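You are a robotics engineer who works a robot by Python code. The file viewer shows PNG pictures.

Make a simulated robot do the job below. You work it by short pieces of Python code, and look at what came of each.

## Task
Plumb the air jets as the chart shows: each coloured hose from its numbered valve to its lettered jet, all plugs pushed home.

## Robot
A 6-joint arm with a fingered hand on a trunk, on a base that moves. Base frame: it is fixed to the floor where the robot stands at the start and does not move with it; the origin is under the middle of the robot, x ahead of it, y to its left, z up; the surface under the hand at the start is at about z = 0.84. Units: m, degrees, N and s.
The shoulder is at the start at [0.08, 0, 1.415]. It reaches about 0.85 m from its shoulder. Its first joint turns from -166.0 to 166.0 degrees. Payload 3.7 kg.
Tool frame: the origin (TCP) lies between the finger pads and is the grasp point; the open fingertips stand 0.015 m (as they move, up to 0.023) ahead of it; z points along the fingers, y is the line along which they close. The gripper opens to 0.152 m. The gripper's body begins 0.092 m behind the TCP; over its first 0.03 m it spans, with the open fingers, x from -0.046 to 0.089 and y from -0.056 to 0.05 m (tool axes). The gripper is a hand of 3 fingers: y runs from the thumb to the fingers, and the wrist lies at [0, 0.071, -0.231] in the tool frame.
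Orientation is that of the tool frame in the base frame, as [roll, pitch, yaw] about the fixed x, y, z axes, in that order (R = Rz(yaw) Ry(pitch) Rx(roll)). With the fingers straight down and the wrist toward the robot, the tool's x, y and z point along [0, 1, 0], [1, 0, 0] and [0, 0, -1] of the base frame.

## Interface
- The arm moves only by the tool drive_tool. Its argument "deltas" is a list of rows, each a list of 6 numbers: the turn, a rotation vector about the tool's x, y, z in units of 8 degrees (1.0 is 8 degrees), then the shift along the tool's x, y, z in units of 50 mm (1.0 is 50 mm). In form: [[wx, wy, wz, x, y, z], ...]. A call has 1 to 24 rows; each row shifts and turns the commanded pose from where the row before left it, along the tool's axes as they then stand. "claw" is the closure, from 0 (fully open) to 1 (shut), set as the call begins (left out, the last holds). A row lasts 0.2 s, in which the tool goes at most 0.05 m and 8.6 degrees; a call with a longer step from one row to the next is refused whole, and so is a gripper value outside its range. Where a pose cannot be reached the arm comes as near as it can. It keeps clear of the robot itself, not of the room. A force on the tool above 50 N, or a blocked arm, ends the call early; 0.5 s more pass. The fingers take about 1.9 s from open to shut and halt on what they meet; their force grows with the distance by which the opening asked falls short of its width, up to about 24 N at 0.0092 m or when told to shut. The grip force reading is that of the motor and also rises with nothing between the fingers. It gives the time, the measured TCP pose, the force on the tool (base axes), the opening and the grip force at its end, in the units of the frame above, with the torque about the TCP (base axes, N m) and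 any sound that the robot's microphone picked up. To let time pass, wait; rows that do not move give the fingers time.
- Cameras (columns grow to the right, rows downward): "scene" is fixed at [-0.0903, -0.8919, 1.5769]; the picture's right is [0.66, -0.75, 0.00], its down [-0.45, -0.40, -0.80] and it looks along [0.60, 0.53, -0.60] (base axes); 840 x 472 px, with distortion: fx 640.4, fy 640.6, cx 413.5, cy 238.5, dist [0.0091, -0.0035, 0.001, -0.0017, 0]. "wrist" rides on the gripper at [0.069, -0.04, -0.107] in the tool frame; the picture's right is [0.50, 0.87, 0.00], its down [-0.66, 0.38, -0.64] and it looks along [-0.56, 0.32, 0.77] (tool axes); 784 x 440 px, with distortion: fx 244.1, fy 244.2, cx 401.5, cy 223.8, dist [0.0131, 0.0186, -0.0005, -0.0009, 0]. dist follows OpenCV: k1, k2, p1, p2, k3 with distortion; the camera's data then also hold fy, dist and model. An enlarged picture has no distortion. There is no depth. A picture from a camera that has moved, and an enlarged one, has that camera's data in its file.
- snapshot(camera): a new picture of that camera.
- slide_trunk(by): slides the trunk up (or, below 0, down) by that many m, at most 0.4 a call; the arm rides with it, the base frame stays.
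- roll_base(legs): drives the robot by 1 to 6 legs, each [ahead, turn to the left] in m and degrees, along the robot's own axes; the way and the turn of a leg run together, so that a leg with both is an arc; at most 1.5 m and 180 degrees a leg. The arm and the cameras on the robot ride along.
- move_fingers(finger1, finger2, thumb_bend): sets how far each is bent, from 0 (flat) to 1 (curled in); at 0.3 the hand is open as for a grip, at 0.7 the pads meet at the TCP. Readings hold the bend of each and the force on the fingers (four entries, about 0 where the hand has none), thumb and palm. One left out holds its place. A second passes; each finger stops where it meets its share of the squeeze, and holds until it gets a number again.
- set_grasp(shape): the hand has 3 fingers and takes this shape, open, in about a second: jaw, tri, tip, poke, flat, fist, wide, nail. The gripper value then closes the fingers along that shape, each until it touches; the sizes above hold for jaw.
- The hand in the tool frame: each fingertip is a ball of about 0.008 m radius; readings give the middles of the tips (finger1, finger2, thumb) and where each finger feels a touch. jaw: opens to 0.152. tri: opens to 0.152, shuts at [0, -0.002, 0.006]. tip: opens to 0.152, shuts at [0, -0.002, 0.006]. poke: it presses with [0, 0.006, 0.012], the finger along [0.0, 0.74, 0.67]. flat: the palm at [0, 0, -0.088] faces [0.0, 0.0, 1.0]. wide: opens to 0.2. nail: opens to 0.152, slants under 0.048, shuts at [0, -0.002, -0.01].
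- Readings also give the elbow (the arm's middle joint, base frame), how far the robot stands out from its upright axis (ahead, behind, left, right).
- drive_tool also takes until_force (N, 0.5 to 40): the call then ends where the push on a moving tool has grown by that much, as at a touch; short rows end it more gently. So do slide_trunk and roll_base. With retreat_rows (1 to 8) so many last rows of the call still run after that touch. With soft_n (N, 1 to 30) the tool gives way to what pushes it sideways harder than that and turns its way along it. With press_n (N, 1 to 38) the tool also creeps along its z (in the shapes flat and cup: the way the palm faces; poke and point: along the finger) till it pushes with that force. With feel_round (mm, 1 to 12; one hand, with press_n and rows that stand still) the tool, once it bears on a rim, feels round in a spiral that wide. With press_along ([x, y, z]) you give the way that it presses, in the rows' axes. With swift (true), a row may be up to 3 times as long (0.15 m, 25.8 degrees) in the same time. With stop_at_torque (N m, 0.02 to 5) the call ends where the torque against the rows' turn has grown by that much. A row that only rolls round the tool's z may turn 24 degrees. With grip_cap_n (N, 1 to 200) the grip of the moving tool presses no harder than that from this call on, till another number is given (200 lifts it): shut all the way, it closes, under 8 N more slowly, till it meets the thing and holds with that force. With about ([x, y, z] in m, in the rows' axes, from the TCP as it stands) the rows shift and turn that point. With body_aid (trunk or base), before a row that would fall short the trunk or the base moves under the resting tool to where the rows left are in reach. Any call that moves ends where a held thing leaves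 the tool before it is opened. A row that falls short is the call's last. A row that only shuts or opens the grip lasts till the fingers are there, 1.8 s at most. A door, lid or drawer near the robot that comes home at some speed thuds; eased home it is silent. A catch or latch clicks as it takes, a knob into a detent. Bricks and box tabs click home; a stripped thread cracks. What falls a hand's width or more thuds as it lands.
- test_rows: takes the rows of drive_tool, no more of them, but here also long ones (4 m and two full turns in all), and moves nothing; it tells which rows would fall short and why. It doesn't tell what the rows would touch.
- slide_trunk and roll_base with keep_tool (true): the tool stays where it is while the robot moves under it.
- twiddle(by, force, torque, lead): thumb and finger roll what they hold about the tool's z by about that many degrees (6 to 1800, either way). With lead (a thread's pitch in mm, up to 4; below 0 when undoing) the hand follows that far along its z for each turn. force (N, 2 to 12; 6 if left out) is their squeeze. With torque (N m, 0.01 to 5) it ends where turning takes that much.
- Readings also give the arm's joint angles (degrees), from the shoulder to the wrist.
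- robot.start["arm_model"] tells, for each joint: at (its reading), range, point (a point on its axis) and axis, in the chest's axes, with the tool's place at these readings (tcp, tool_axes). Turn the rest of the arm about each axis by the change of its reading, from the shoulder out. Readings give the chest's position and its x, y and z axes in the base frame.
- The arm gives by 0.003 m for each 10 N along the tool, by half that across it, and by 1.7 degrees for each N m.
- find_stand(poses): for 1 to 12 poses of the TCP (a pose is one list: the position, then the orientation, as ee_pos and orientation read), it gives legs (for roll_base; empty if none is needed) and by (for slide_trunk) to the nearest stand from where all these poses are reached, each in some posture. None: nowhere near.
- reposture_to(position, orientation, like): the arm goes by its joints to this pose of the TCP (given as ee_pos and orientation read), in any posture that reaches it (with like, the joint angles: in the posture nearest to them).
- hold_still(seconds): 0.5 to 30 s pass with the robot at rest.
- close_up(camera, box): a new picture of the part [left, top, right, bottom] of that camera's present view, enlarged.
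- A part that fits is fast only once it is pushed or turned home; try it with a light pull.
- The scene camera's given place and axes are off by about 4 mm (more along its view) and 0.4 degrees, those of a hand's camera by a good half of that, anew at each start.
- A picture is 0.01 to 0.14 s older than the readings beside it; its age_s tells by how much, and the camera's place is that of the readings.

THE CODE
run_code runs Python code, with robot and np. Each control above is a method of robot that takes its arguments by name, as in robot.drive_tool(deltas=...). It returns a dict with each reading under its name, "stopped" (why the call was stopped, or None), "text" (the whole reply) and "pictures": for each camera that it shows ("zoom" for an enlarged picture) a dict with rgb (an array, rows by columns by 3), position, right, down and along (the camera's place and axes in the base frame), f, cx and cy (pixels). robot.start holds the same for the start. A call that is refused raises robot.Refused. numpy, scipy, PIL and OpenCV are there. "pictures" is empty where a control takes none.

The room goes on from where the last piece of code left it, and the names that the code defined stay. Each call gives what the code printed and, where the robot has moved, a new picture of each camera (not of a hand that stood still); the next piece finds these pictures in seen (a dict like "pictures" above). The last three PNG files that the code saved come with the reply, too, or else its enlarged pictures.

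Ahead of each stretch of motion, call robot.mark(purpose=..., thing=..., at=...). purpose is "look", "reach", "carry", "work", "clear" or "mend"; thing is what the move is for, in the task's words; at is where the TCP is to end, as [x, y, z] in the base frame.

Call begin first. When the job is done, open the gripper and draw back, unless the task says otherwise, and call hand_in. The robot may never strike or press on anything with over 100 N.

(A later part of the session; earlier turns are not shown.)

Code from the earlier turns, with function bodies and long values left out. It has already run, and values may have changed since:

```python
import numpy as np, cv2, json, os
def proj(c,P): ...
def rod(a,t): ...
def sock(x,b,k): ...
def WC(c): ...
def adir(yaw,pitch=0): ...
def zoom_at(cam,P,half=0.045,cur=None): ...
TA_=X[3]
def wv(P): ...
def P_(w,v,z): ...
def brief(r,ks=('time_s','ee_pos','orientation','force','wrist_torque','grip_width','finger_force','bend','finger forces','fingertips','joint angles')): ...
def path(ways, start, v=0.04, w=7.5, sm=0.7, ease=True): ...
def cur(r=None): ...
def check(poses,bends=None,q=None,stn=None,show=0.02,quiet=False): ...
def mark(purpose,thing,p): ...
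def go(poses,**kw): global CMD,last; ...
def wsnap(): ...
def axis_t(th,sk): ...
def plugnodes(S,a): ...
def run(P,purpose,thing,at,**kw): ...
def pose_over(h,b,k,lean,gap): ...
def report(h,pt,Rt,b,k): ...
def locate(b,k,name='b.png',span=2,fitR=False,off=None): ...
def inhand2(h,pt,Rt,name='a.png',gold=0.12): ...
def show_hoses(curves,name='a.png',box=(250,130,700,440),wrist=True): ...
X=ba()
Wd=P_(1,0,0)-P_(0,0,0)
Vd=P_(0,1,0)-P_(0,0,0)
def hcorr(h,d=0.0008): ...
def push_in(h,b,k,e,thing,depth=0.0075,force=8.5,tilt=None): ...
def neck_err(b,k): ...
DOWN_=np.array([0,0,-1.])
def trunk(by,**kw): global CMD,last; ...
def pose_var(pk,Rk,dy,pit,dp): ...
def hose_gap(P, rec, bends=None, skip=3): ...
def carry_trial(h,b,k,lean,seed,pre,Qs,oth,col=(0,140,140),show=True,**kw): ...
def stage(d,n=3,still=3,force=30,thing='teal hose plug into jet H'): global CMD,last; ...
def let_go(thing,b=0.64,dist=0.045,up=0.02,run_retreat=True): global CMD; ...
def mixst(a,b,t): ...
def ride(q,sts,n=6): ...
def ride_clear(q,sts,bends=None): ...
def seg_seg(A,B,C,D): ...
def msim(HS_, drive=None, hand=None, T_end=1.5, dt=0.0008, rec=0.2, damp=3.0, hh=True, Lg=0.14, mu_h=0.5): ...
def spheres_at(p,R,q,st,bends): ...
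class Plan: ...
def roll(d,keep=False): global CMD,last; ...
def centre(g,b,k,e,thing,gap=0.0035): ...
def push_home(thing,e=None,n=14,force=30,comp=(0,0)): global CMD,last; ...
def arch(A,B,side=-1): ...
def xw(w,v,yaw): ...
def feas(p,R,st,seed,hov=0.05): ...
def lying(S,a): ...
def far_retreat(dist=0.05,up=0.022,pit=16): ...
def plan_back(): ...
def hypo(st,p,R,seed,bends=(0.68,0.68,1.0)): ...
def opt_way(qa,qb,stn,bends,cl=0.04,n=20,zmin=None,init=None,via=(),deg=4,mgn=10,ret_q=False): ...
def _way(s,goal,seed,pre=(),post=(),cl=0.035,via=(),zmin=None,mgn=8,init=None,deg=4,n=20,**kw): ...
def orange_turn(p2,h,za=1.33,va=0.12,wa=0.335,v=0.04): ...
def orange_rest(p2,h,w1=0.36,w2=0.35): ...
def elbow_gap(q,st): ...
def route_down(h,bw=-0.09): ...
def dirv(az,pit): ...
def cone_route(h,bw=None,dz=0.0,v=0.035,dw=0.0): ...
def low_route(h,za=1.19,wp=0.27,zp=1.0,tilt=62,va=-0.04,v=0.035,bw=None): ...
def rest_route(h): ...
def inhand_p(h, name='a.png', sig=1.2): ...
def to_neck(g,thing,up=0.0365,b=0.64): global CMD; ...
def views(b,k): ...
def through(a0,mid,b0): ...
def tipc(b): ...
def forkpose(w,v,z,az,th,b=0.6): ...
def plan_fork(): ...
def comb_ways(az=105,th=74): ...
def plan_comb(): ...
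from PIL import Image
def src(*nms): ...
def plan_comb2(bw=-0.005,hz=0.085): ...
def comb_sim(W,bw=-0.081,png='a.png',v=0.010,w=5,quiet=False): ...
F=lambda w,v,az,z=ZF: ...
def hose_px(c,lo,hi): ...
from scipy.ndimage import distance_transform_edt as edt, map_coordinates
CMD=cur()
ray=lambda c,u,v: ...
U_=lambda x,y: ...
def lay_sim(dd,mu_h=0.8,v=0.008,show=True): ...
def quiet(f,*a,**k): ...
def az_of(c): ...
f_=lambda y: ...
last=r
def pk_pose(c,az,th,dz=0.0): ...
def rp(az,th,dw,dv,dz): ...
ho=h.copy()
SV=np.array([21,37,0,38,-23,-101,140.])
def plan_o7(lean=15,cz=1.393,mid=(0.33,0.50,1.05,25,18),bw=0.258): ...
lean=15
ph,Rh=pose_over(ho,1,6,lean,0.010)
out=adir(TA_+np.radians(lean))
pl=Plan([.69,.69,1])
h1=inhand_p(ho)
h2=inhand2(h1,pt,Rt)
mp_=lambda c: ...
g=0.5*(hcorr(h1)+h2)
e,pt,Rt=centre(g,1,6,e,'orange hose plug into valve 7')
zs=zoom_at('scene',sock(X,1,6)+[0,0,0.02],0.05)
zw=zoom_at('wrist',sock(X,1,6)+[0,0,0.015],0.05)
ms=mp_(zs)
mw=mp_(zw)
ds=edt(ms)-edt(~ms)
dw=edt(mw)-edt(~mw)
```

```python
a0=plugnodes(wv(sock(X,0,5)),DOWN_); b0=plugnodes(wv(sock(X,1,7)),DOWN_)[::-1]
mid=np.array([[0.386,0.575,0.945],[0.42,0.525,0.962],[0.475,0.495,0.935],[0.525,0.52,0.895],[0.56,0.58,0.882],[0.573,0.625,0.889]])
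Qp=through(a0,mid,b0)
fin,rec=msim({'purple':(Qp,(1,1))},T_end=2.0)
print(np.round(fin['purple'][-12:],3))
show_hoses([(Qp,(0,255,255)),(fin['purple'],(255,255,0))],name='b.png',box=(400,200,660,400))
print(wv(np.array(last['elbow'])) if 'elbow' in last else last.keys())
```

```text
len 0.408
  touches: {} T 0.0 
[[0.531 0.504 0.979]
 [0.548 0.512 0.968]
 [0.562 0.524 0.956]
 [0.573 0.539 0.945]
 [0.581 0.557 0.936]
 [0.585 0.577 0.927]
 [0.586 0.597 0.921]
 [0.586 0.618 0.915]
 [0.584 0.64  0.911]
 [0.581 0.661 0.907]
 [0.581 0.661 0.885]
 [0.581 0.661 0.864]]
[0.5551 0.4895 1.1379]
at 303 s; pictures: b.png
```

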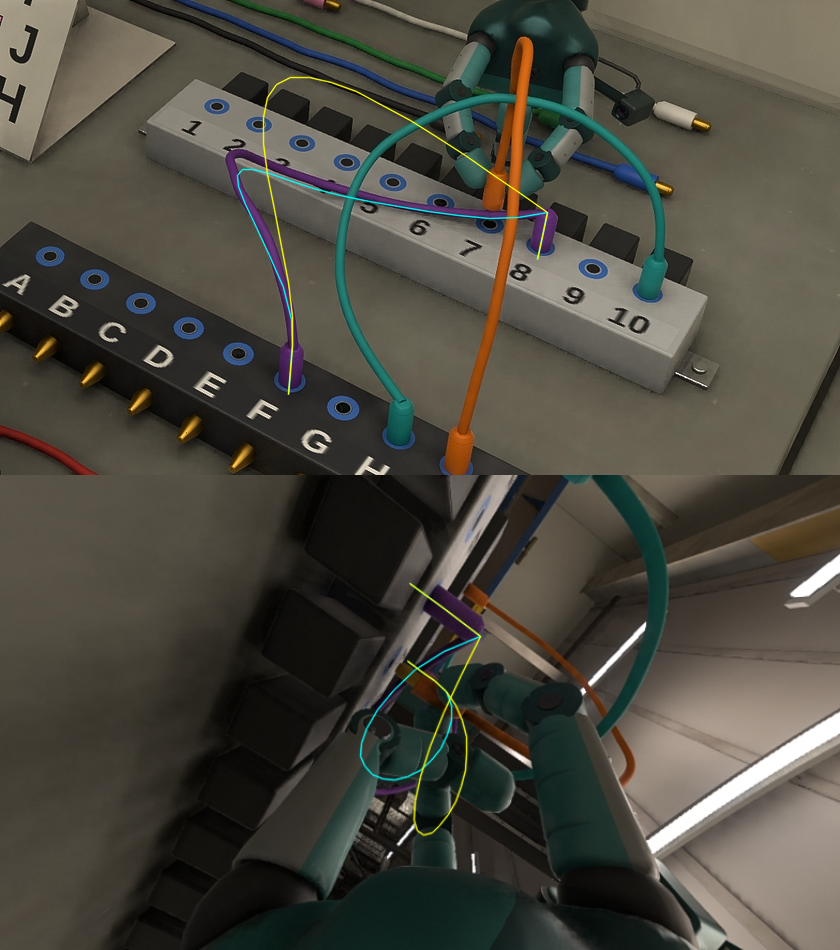

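```python
p,R=CMD
def tipvar(dw,dv,dz,pit):
    R_=R@rod(np.array([1.,0,0]),np.radians(-pit)); t_=g[:3]+axis_t(g[3],g[4])*0.013
    return p+R@t_+Wd*dw+Vd*dv+[0,0,dz]-R_@t_,R_
for pit in (0,4,8,12):
    print(pit,end=' '); check([tipvar(0,0,0.038,pit),tipvar(-0.012,0,0.038,pit),tipvar(-0.012,0,0.02,pit*0.7),tipvar(-0.012,0,0,pit*0.3)],show=0.012)
```

```text
0 rows 4 ikerr 0.0000 margin -2 (1, [20, 30, 60, -20, -117, 139]) max dq 15 end [20, 32, 47, -19, -107, 143] {'coils': (0.0096, 'f3.0', 3), 'plug8': (0.0104, 'f1.tip', 3), 'h_purple': (-0.0057, 'f1.tip', 3)}
4 rows 4 ikerr 0.0000 margin 0 (1, [19, 33, 51, -22, -115, 141]) max dq 9 end [20, 34, 44, -19, -106, 144] {'coils': (0.0083, 'f3.0', 3), 'plug8': (0.0107, 'f1.tip', 3), 'h_purple': (-0.0064, 'f1.tip', 3)}
8 rows 4 ikerr 0.0000 margin 3 (1, [18, 37, 41, -23, -112, 144]) max dq 9 end [19, 35, 40, -20, -105, 145] {'coils': (0.007, 'f3.0', 3), 'plug8': (0.0109, 'f1.tip', 3), 'h_purple': (-0.007, 'f1.tip', 3)}
12 rows 4 ikerr 0.1388 margin 10 (1, [18, 44, 22, -23, -105, 148]) max dq 25 end [19, 37, 36, -20, -103, 146] {'coils': (0.0057, 'f3.0', 3), 'plug8': (0.0112, 'f1.tip', 3), 'h_purple': (-0.0076, 'f1.tip', 3)}
at 303 s; pictures: none, as the robot has not moved
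```

```python
W=[tipvar(-0.001,0,0.021,5)]
P=path(W,CMD,v=0.008,sm=0.5); check(P+[tipvar(-0.012,0,0.021,5)],show=0.012)
run(P,'mend','orange hose plug, round the purple hose at valve 7',P[-1][0])
def both(b,k,half=0.05,up=0.02,name='a.png'):
    zs=zoom_at('scene',sock(X,b,k)+[0,0,up],half); zw=zoom_at('wrist',sock(X,b,k)+[0,0,up],half)
    Image.fromarray(np.hstack([zs['rgb'][:443],zw['rgb'][:443]])).save(name); return zs,zw
zs,zw=both(1,6)
```

```text
rows 5 ikerr 0.0000 margin 6 (4, [19, 35, 42, -21, -109, 144]) max dq 8 end [19, 35, 42, -21, -109, 144] {'h_purple': (-0.0065, 'f2.tip', 0)}
  err mm [-0.2  0.8  2. ] deg [ 0.01 -0.17 -0.06]
stopped: None | time_s 304.4 | ee_pos [0.6551, -0.556, 0.9298] | force [0.1, 0.4, 0.1] | wrist_torque [-0.02, -0.02, 0.01] | bend [0.69, 0.69, 1.0] | finger forces [9.0, 10.4, 0.1, 0.0, 0.1, 0.1] | joint angles [18.4, 38.9, 0.0, 35.5, -20.5, -106.6, 145.6] | chest position [0.301, -0.3814, 1.3937]
   extra: {'touch': [[0.0057, 0.0065, 0.0066], [-0.0061, 0.008, 0.0075], None], "joints allow a turn about the tool's z of": [30.0, -10.0]}
at 304 s; pictures: scene, wrist, a.png
```

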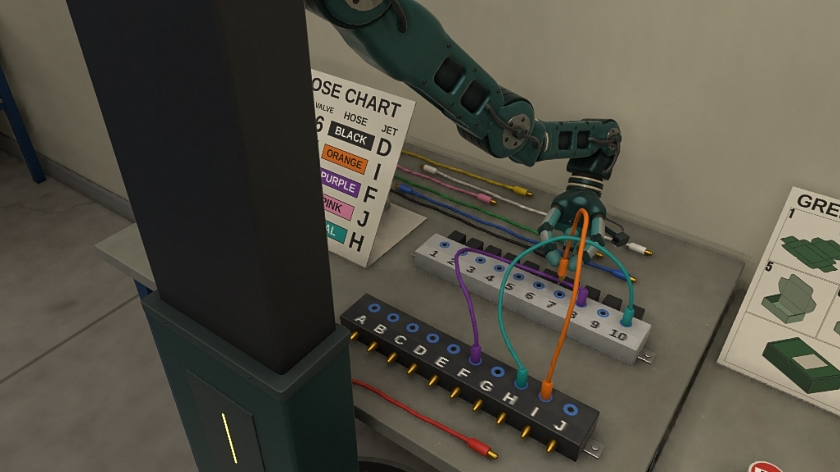

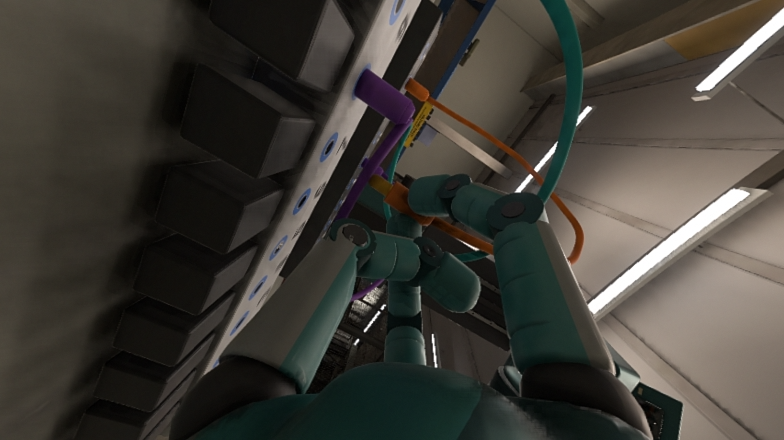

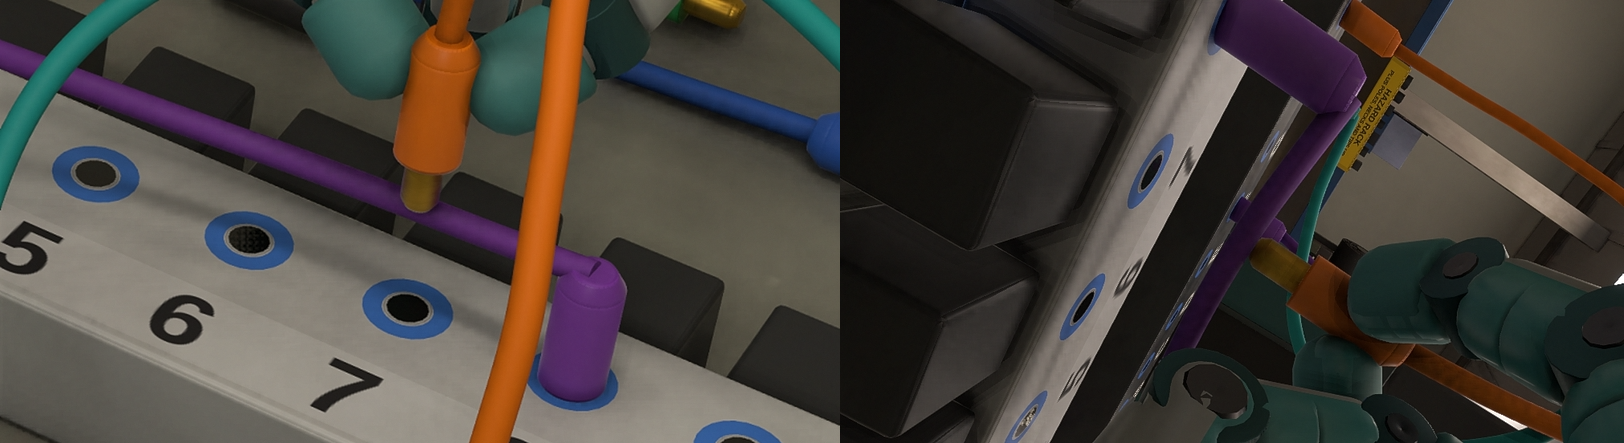

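```python
W=[tipvar(-0.0135,0.001,0.020,5),tipvar(-0.0135,0.001,0.008,2),tipvar(-0.0125,0.001,-0.0005,0)]
P=path(W,CMD,v=0.007,sm=0.4); check(P,show=0.012)
run(P,'mend','orange hose plug, round the purple hose at valve 7',P[-1][0],until_force=5)
pt,Rt=locate(1,6); e=report(g,pt,Rt,1,6); zs,zw=both(1,6)
```

```text
rows 6 ikerr 0.0000 margin 6 (2, [19, 35, 43, -21, -109, 144]) max dq 4 end [20, 32, 47, -19, -107, 143] {'coils': (0.0091, 'f3.0', 5), 'plug8': (0.0092, 'f1.tip', 5), 'h_purple': (-0.006, 'f1.tip', 5)}
  err mm [-1.  -1.   0.4] deg [ 0.07 -0.04 -0.06]
stopped: None | time_s 306.5 | ee_pos [0.6409, -0.5608, 0.9075] | force [0.3, -0.6, -0.2] | wrist_torque [-0.02, 0.02, -0.01] | bend [0.69, 0.69, 1.0] | finger forces [9.1, 10.2, 0.0, 0.0, 0.1, 0.0] | joint angles [20.0, 32.6, 0.0, 46.6, -18.7, -106.7, 143.1] | chest position [0.3009, -0.3813, 1.3938]
   extra: {'touch': [[0.0063, 0.007, 0.0063], [-0.0054, 0.0079, 0.0079], None], "joints allow a turn about the tool's z of": [30.0, -30.0]}
locate: n [0, 13, 40, 40] med px 0.07 tool - reading mm (w,v,z) [-1.1 -2.9  0.9] deg [-0.1   0.04  0.  ] dR -0.00009
pin tip - socket (w,v,z) mm [-10.6  -0.2   4.8] tilt (w,v) deg [ 1.8 -0.7]
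at 307 s; pictures: scene, wrist, b.png, a.png
```

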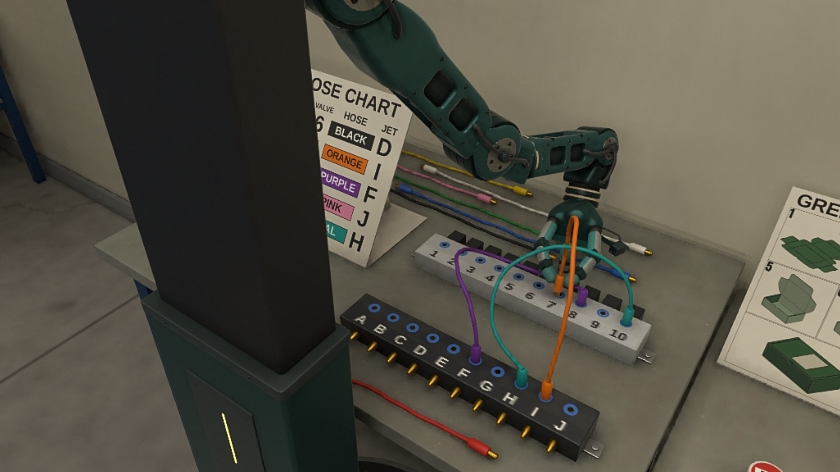

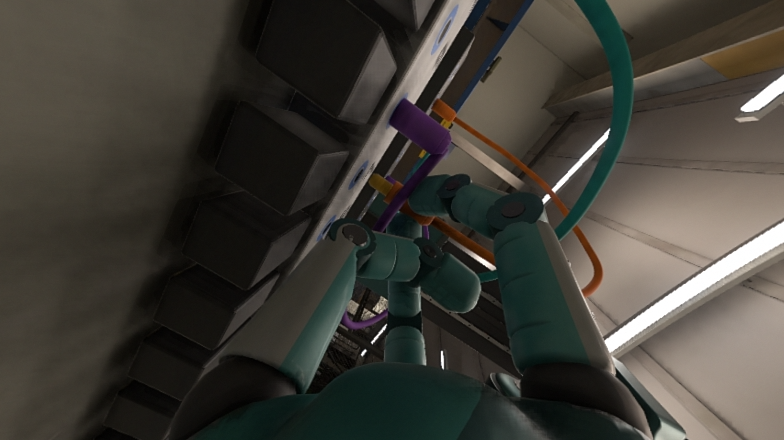

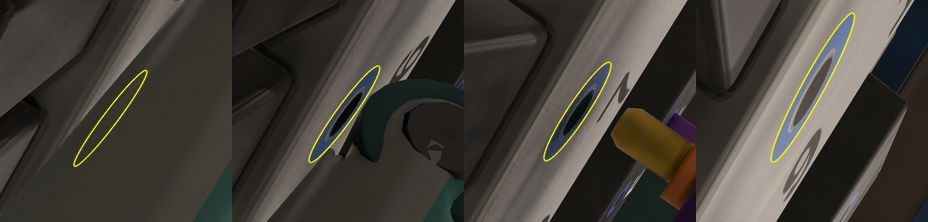

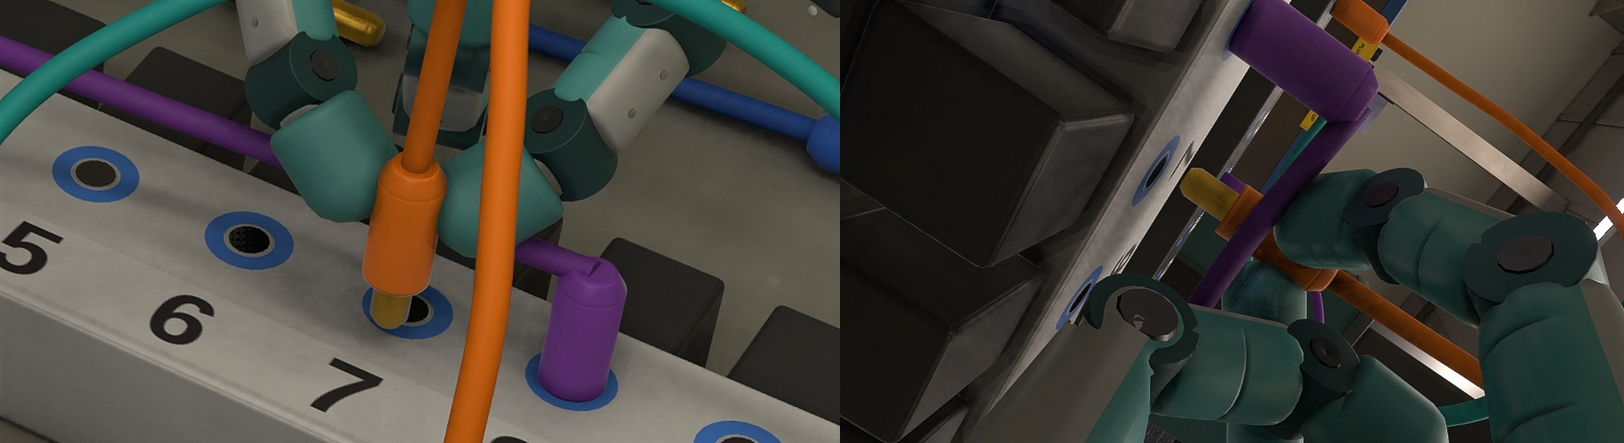

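```python
p,R=CMD; d=-(Wd*e[0]+Vd*e[1])+[0,0,0.003-e[2]]-Wd*0.001; mark('carry','orange hose plug into valve 7',p+d+[0,0,-0.016])
go([(p+d*t,R) for t in (0.35,0.75,1.0)],until_force=5)
pt,Rt=locate(1,6); h2=inhand2(g,pt,Rt,name='b.png'); e=report(g,pt,Rt,1,6); e2=report(h2,pt,Rt,1,6); zs,zw=both(1,6,half=0.035,up=0.015)
```

```text
err mm [ 1.1 -0.1  1.3] deg [-0.04  0.24  0.05]
stopped: None | time_s 307.7 | ee_pos [0.6525, -0.5592, 0.9066] | force [0.3, 0.8, -0.1] | wrist_torque [-0.01, 0.02, -0.01] | bend [0.69, 0.69, 1.0] | finger forces [9.2, 10.4, 0.0, 0.0, 0.1, 0.0] | joint angles [19.6, 36.0, 0.0, 39.5, -18.3, -103.4, 144.7] | chest position [0.3011, -0.3814, 1.3937]
   extra: {'touch': [[0.0052, 0.0066, 0.007], [-0.0065, 0.0084, 0.0078], None], "joints allow a turn about the tool's z of": [30.0, -20.0]}
locate: n [0, 14, 37, 40] med px 0.07 tool - reading mm (w,v,z) [-2.2 -2.3 -0.5] deg [-0.06 -0.17 -0.07] dR -0.00008
two views: shoulder [ 0.0011 -0.0095  0.0132] theta 75.1 skew 1.1 x 0.0007 [83, 64] med 0.129
pin tip - socket (w,v,z) mm [-0.1 -0.   2.6] tilt (w,v) deg [ 1.7 -0.7]
pin tip - socket (w,v,z) mm [-0.4  0.2  2.7] tilt (w,v) deg [ 1.9 -0.2]
at 308 s; pictures: scene, wrist, b.png, a.png
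```

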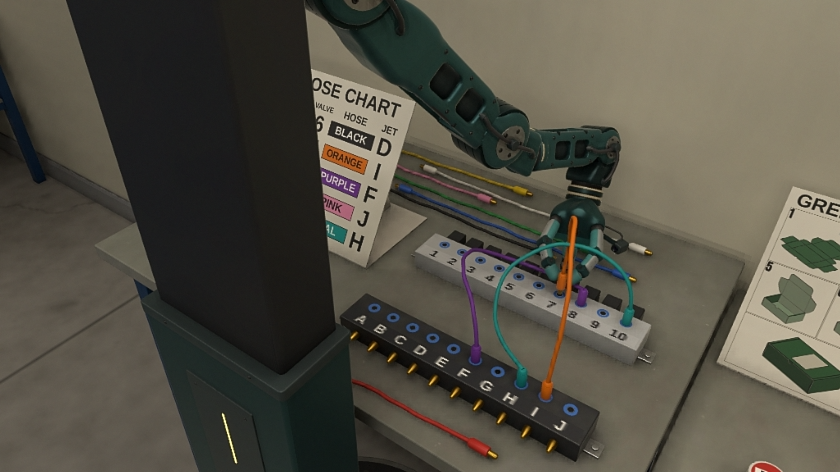

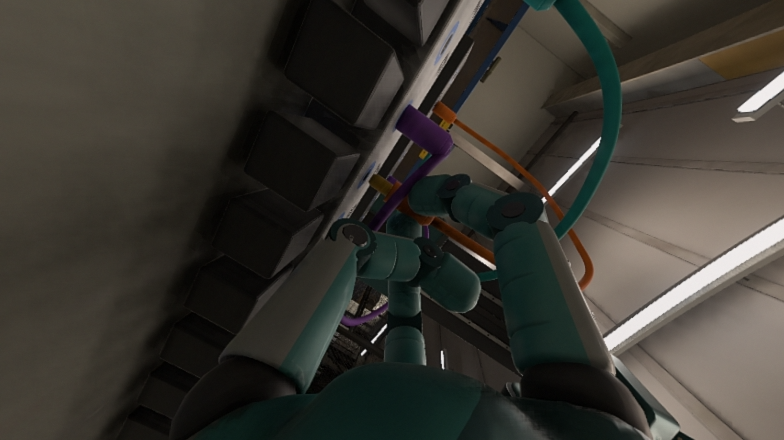

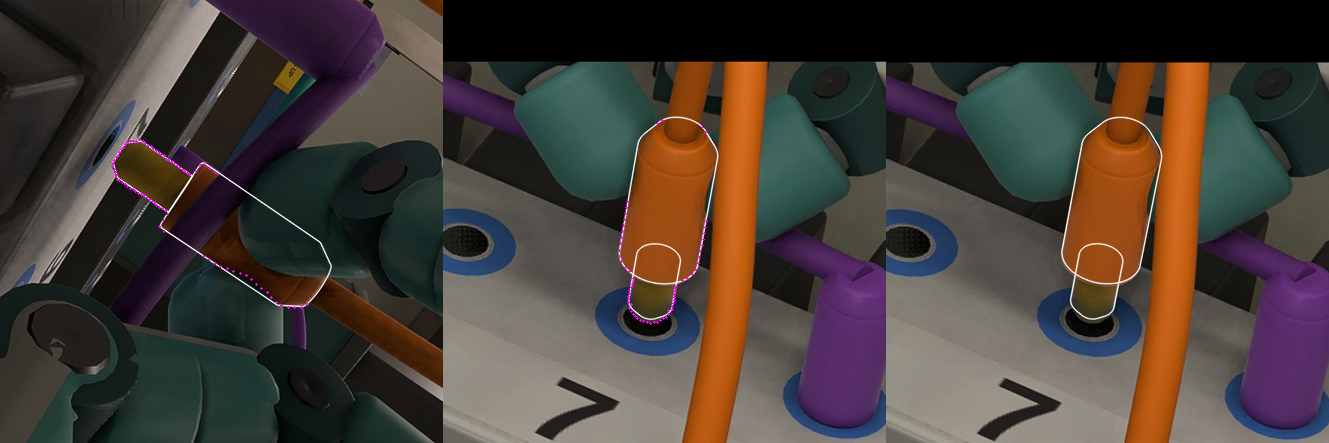

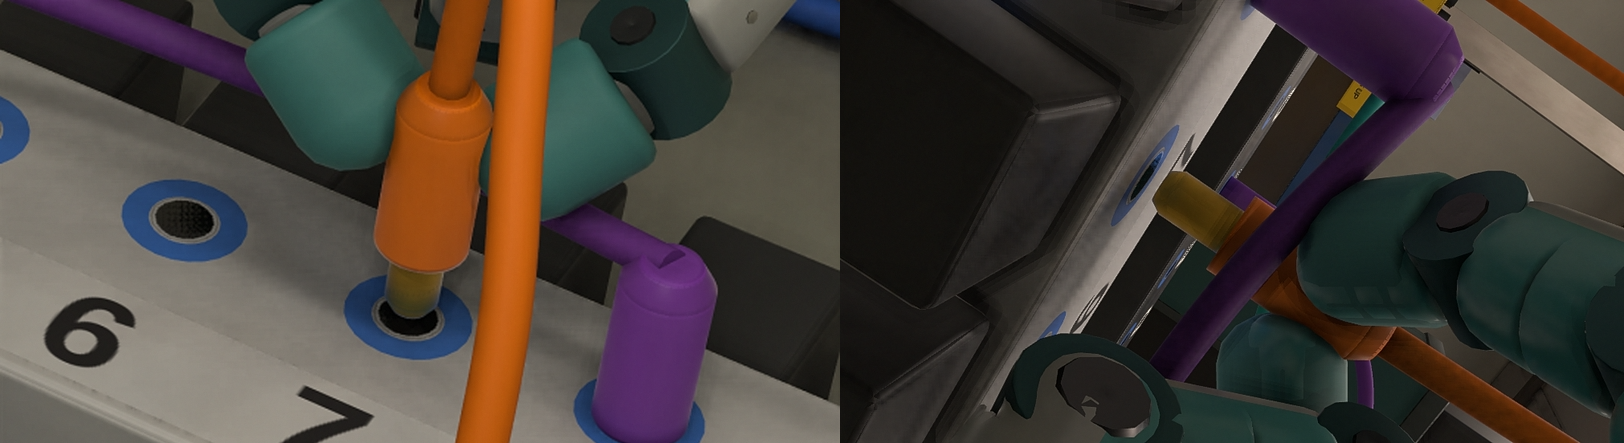

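```python
g=0.5*(g+h2); e=0.5*(e+e2)
push_in(g,1,6,e,'orange hose plug into valve 7',depth=0.0105,force=7.5)
pt,Rt=locate(1,6); h1=inhand_p(g,name='b.png'); e=report(hcorr(h1),pt,Rt,1,6); zs,zw=both(1,6,half=0.035,up=0.015)
```

```text
err mm [-0.2  0.9  2.3] deg [-0.1   0.11 -0.15]
stopped: None | time_s 309.8 | ee_pos [0.6515, -0.5581, 0.8944] | force [1.2, 0.1, 6.6] | wrist_torque [-0.03, 0.05, -0.02] | bend [0.69, 0.69, 1.0] | finger forces [9.3, 9.9, 0.0, 0.1, 0.1, 0.1] | joint angles [19.6, 38.1, 0.0, 33.0, -18.1, -99.2, 146.2] | chest position [0.3008, -0.3811, 1.3938]
   extra: {'touch': [[0.0062, 0.0072, 0.0076], [-0.0062, 0.0082, 0.0064], None], "joints allow a turn about the tool's z of": [30.0, -10.0]}
  went down mm 12.2 => depth about 9.5
locate: n [0, 0, 22, 36] med px 0.30 tool - reading mm (w,v,z) [-1.6 -1.   1.9] deg [-0.2   0.22 -0.03] dR 0.00000
in hand: shoulder [ 0.0003 -0.0084  0.0134] theta 76.3 skew -1.5 back 0.0187 out 0.0031 [48] med 0.207
pin tip - socket (w,v,z) mm [-0.7 -0.6 -6.1] tilt (w,v) deg [ 2.2 -2.8]
at 310 s; pictures: scene, wrist, b.png, a.png
```

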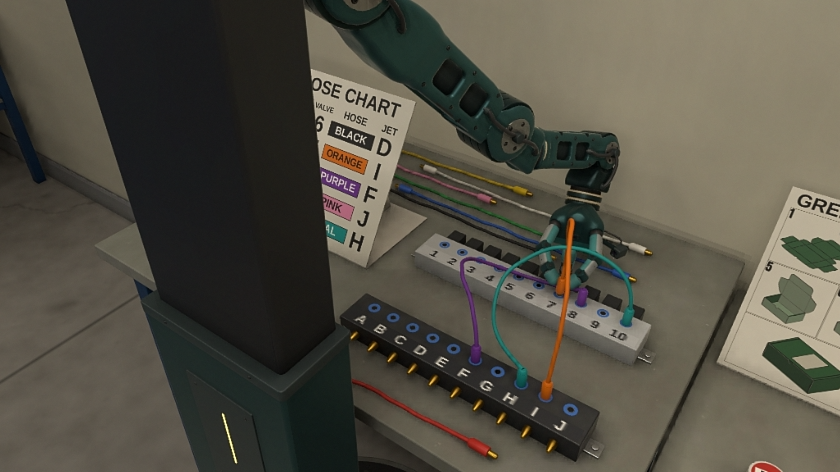

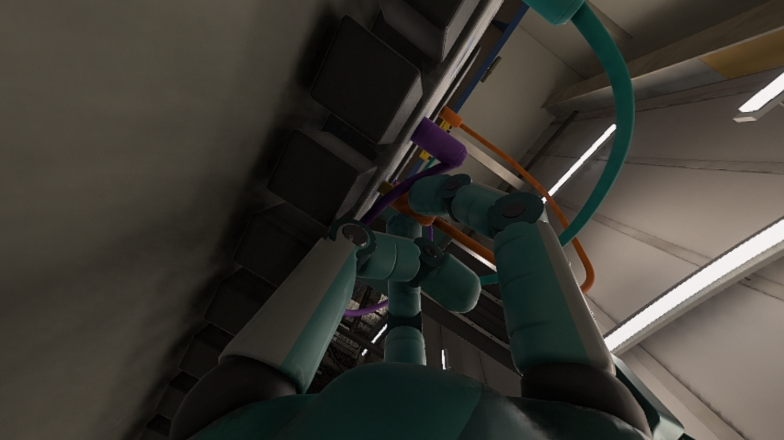

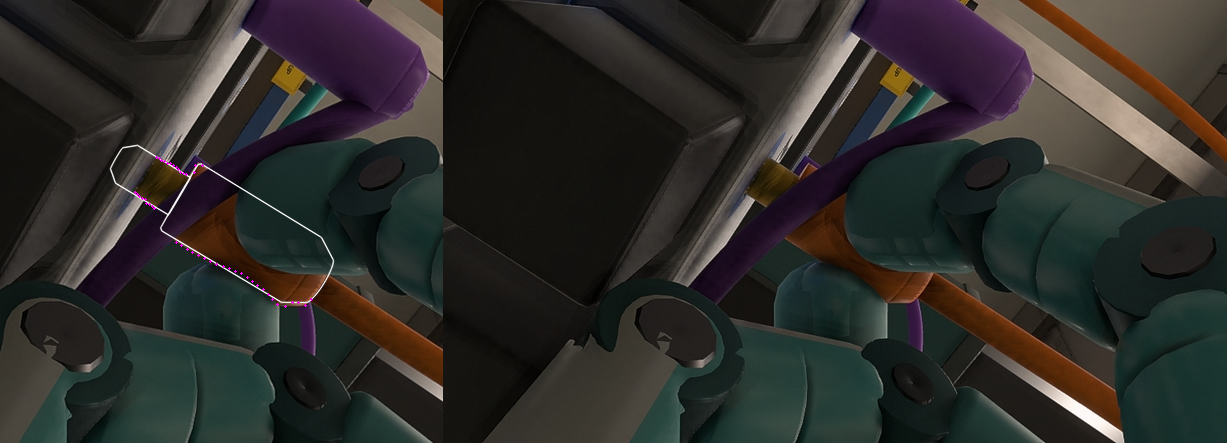

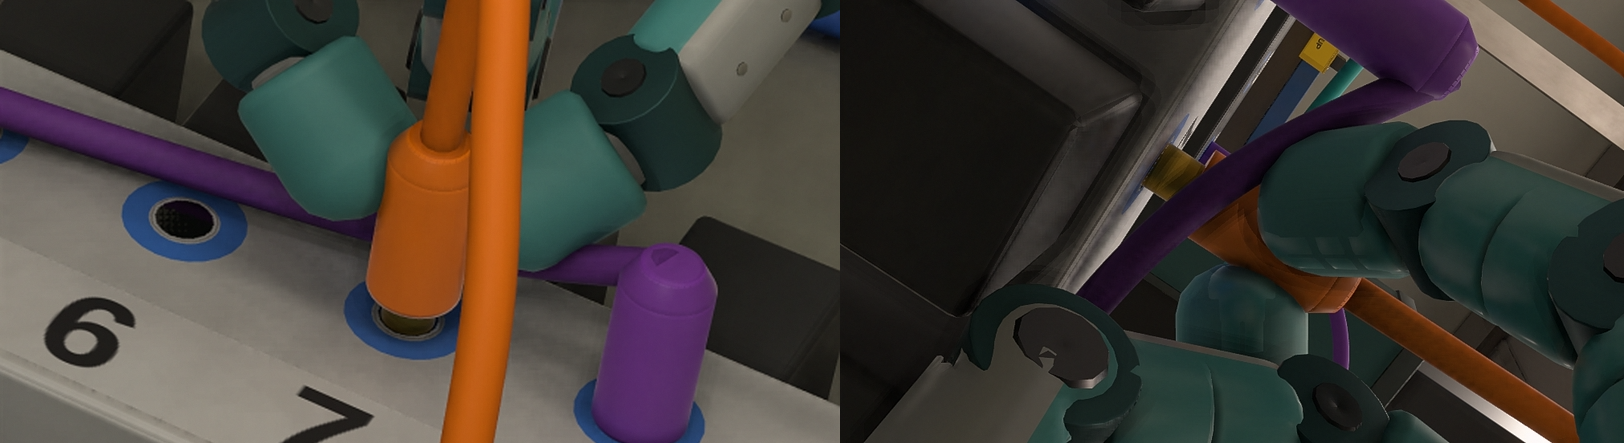

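```python
to_neck(g,'orange hose plug in valve 7'); e=neck_err(1,6); zs,zw=both(1,6,half=0.035,up=0.02)
```

```text
stopped: None | time_s 311.0 | ee_pos [0.6524, -0.5592, 0.8955] | force [0.2, 4.2, 17.0] | bend [0.65, 0.64, 1.0] | finger forces [0.0, 0.0, 0.1, 0.0, 16.2, 0.0]
   extra: {'mean force': [-0.25, 1.29, 7.82], 'touch': [None, None, [0.0022, -0.0375, -0.0347]]}
  shift (w,v,z) mm [-5.3  0.5 19.1]
  err mm [-1.8 -0.3 -4.1] deg [-0.14  0.91 -0.29]
stopped: None | time_s 312.1 | ee_pos [0.6454, -0.5605, 0.9105] | force [0.4, -0.1, 0.7] | wrist_torque [0.01, 0.03, 0.0] | bend [0.64, 0.64, 1.0] | finger forces [0.1, 0.1, 0.1, 0.1, 0.0, 0.1] | joint angles [20.1, 33.4, 0.0, 45.8, -18.7, -106.7, 143.0] | chest position [0.3017, -0.3794, 1.3936]
   extra: {"joints allow a turn about the tool's z of": [40.0, -20.0]}
locate: n [0, 20, 31, 40] med px 0.06 tool - reading mm (w,v,z) [-1.5 -1.1  1.1] deg [-0.14 -0.03  0.12] dR -0.00010
NECK - socket mm [-3.2  0.4 38.2]
at 312 s; pictures: scene, wrist, b.png, a.png
```

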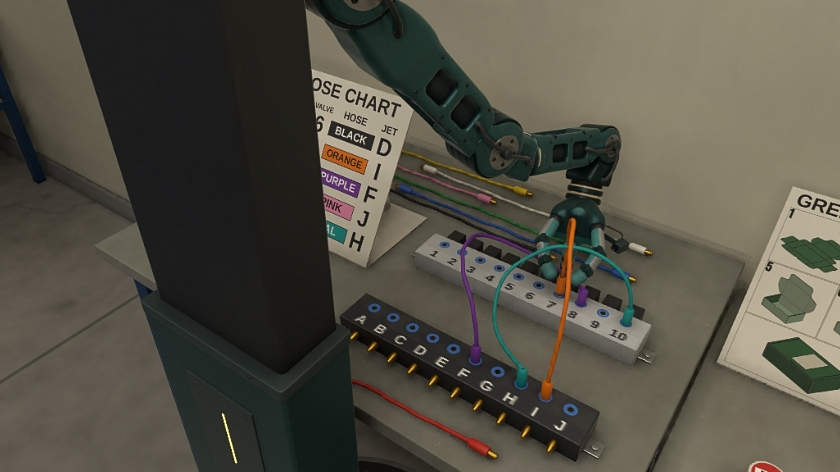

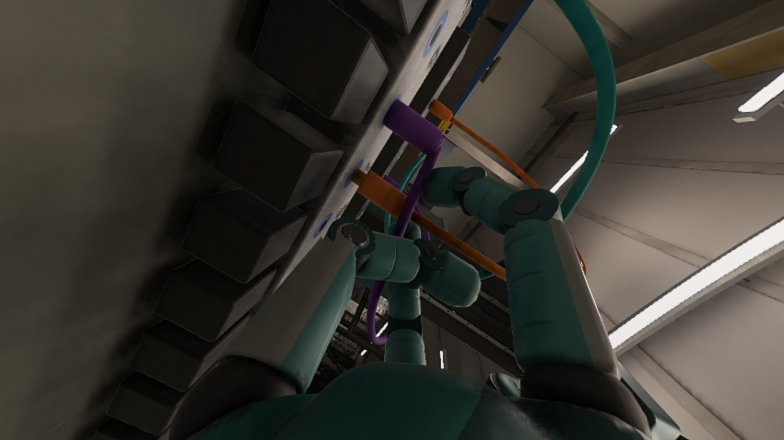

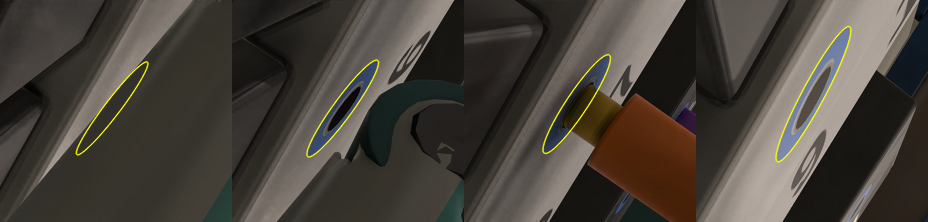

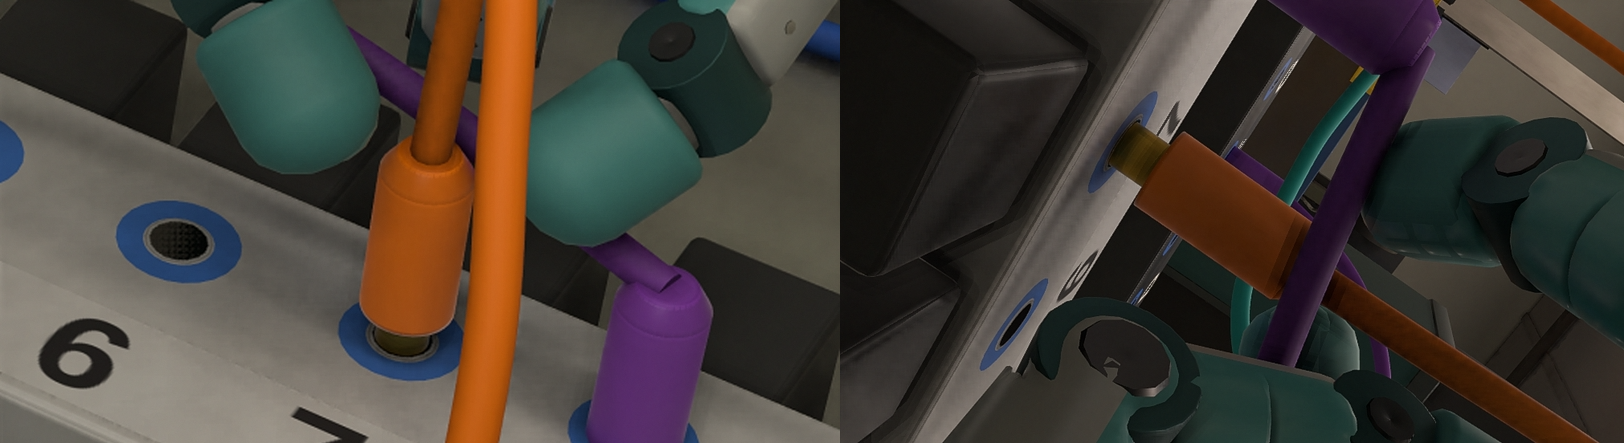

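```python
p,R=CMD; d=-(Wd*e[0]*0.75+Vd*e[1])+[0,0,0.0425-e[2]-0.001]; go([(p+d*0.6,R),(p+d,R)])
e=neck_err(1,6)
```

```text
err mm [ 0.4 -0.2 -4.8] deg [-0.23  0.88 -0.19]
stopped: None | time_s 312.8 | ee_pos [0.65, -0.5597, 0.9131] | force [-0.1, 0.7, 0.4] | wrist_torque [0.02, 0.02, -0.02] | bend [0.64, 0.64, 1.0] | finger forces [0.0, 0.0, 0.1, 0.1, 0.0, 0.0] | joint angles [19.8, 34.1, 0.0, 45.4, -18.6, -107.0, 143.2] | chest position [0.299, -0.3813, 1.3942]
   extra: {"joints allow a turn about the tool's z of": [40.0, -30.0]}
locate: n [15, 40, 33, 40] med px 0.06 tool - reading mm (w,v,z) [-2.5 -2.   2.3] deg [-0.1  -0.02  0.09] dR -0.00009
NECK - socket mm [ 0.4 -0.7 42. ]
at 313 s; pictures: scene, wrist, b.png
```

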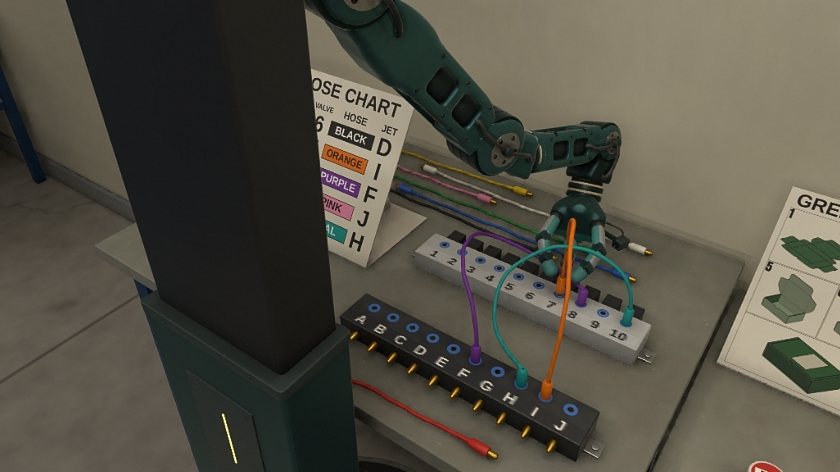

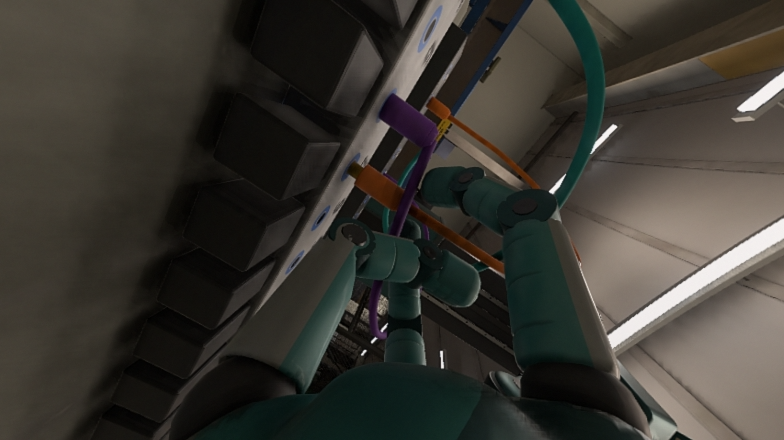

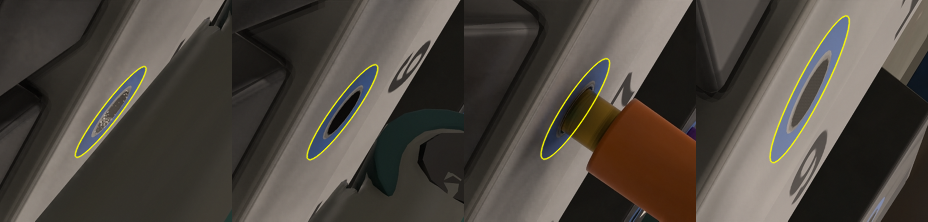

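```python
CMD=cur(); mark('work','orange hose plug in valve 7',CMD[0]+[0,0,-0.01])
r=robot.move_fingers(finger1=0.9,finger2=0.9); last=r; brief(r,('time_s','ee_pos','force','bend','finger forces'))
zs,zw=both(1,6,half=0.035,up=0.025)
```

```text
stopped: None | time_s 314.1 | ee_pos [0.649, -0.5594, 0.9141] | force [-0.1, -0.4, 2.2] | bend [0.7, 0.71, 1.0] | finger forces [0.8, 0.5, 0.0, 0.0, 0.0, 0.0]
   extra: {'mean force': [-0.55, 0.12, 1.3], 'touch': [[0.0044, -0.0012, 0.0037], [-0.0042, -0.0006, 0.0044], None]}
at 314 s; pictures: scene, wrist, a.png
```

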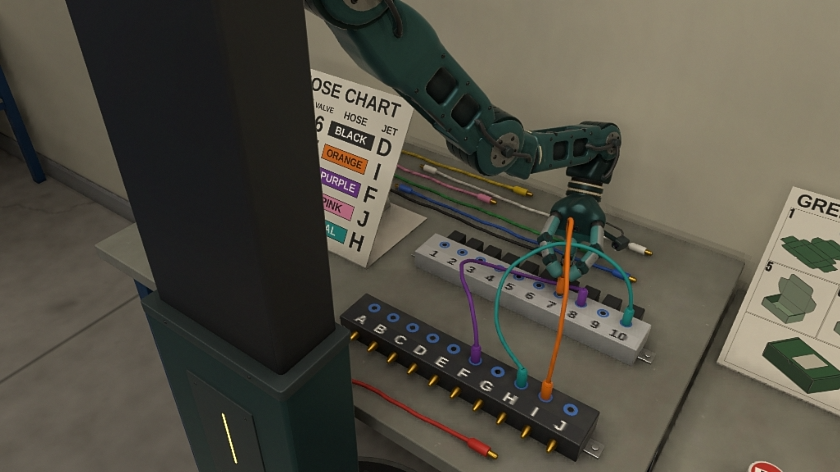

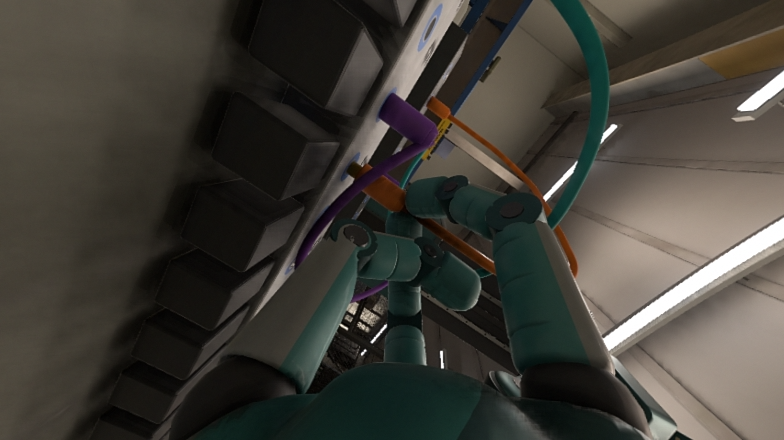

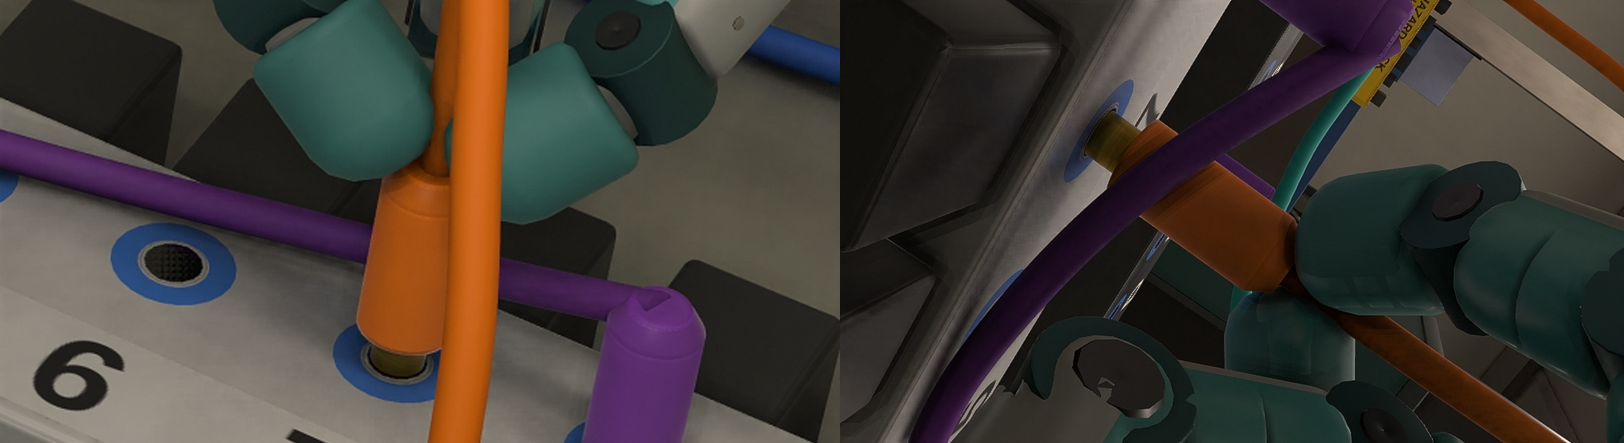

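```python
push_home('orange hose plug in valve 7',e,n=13,force=28); zs,zw=both(1,6,half=0.035,up=0.02)
```

```text
stopped: None | time_s 315.3 | ee_pos [0.6493, -0.5595, 0.9143] | force [-0.6, -0.7, 2.4] | bend [0.71, 0.72, 1.0] | finger forces [0.9, 0.6, 0.0, 0.1, 0.0, 0.0]
   extra: {'mean force': [-0.63, 0.16, 2.82], 'touch': [[0.005, -0.0008, 0.0056], [-0.0044, -0.0012, 0.0043], None]}
  err mm [ 0.4  3.  16.3] deg [-0.35  0.08 -0.1 ]
stopped: stopped in row 13: the force on the tool changed by as much as was asked; the commanded pose now lies on the row's line, as far along as the tool got | time_s 318.5 | ee_pos [0.6501, -0.5575, 0.9044] | force [0.0, 0.0, 6.1] | wrist_torque [-0.02, 0.03, -0.02] | bend [0.69, 0.72, 1.0] | finger forces [8.5, 9.7, 0.1, 0.1, 0.0, 0.0] | joint angles [19.6, 36.0, 0.0, 39.0, -18.5, -102.9, 145.1] | chest position [0.3004, -0.3801, 1.3947]
   extra: {'touch': [[0.0057, 0.0045, 0.0046], [-0.0039, 0.003, 0.0066], None], "joints allow a turn about the tool's z of": [30.0, -20.0], 'heard': 'snap', 'stopped in row 13': "the force on the tool changed by as much as was asked; the commanded pose now lies on the row's line, as far along as the tool got"}
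SOUND: ['heard: snap']
at 319 s; pictures: scene, wrist, a.png
```

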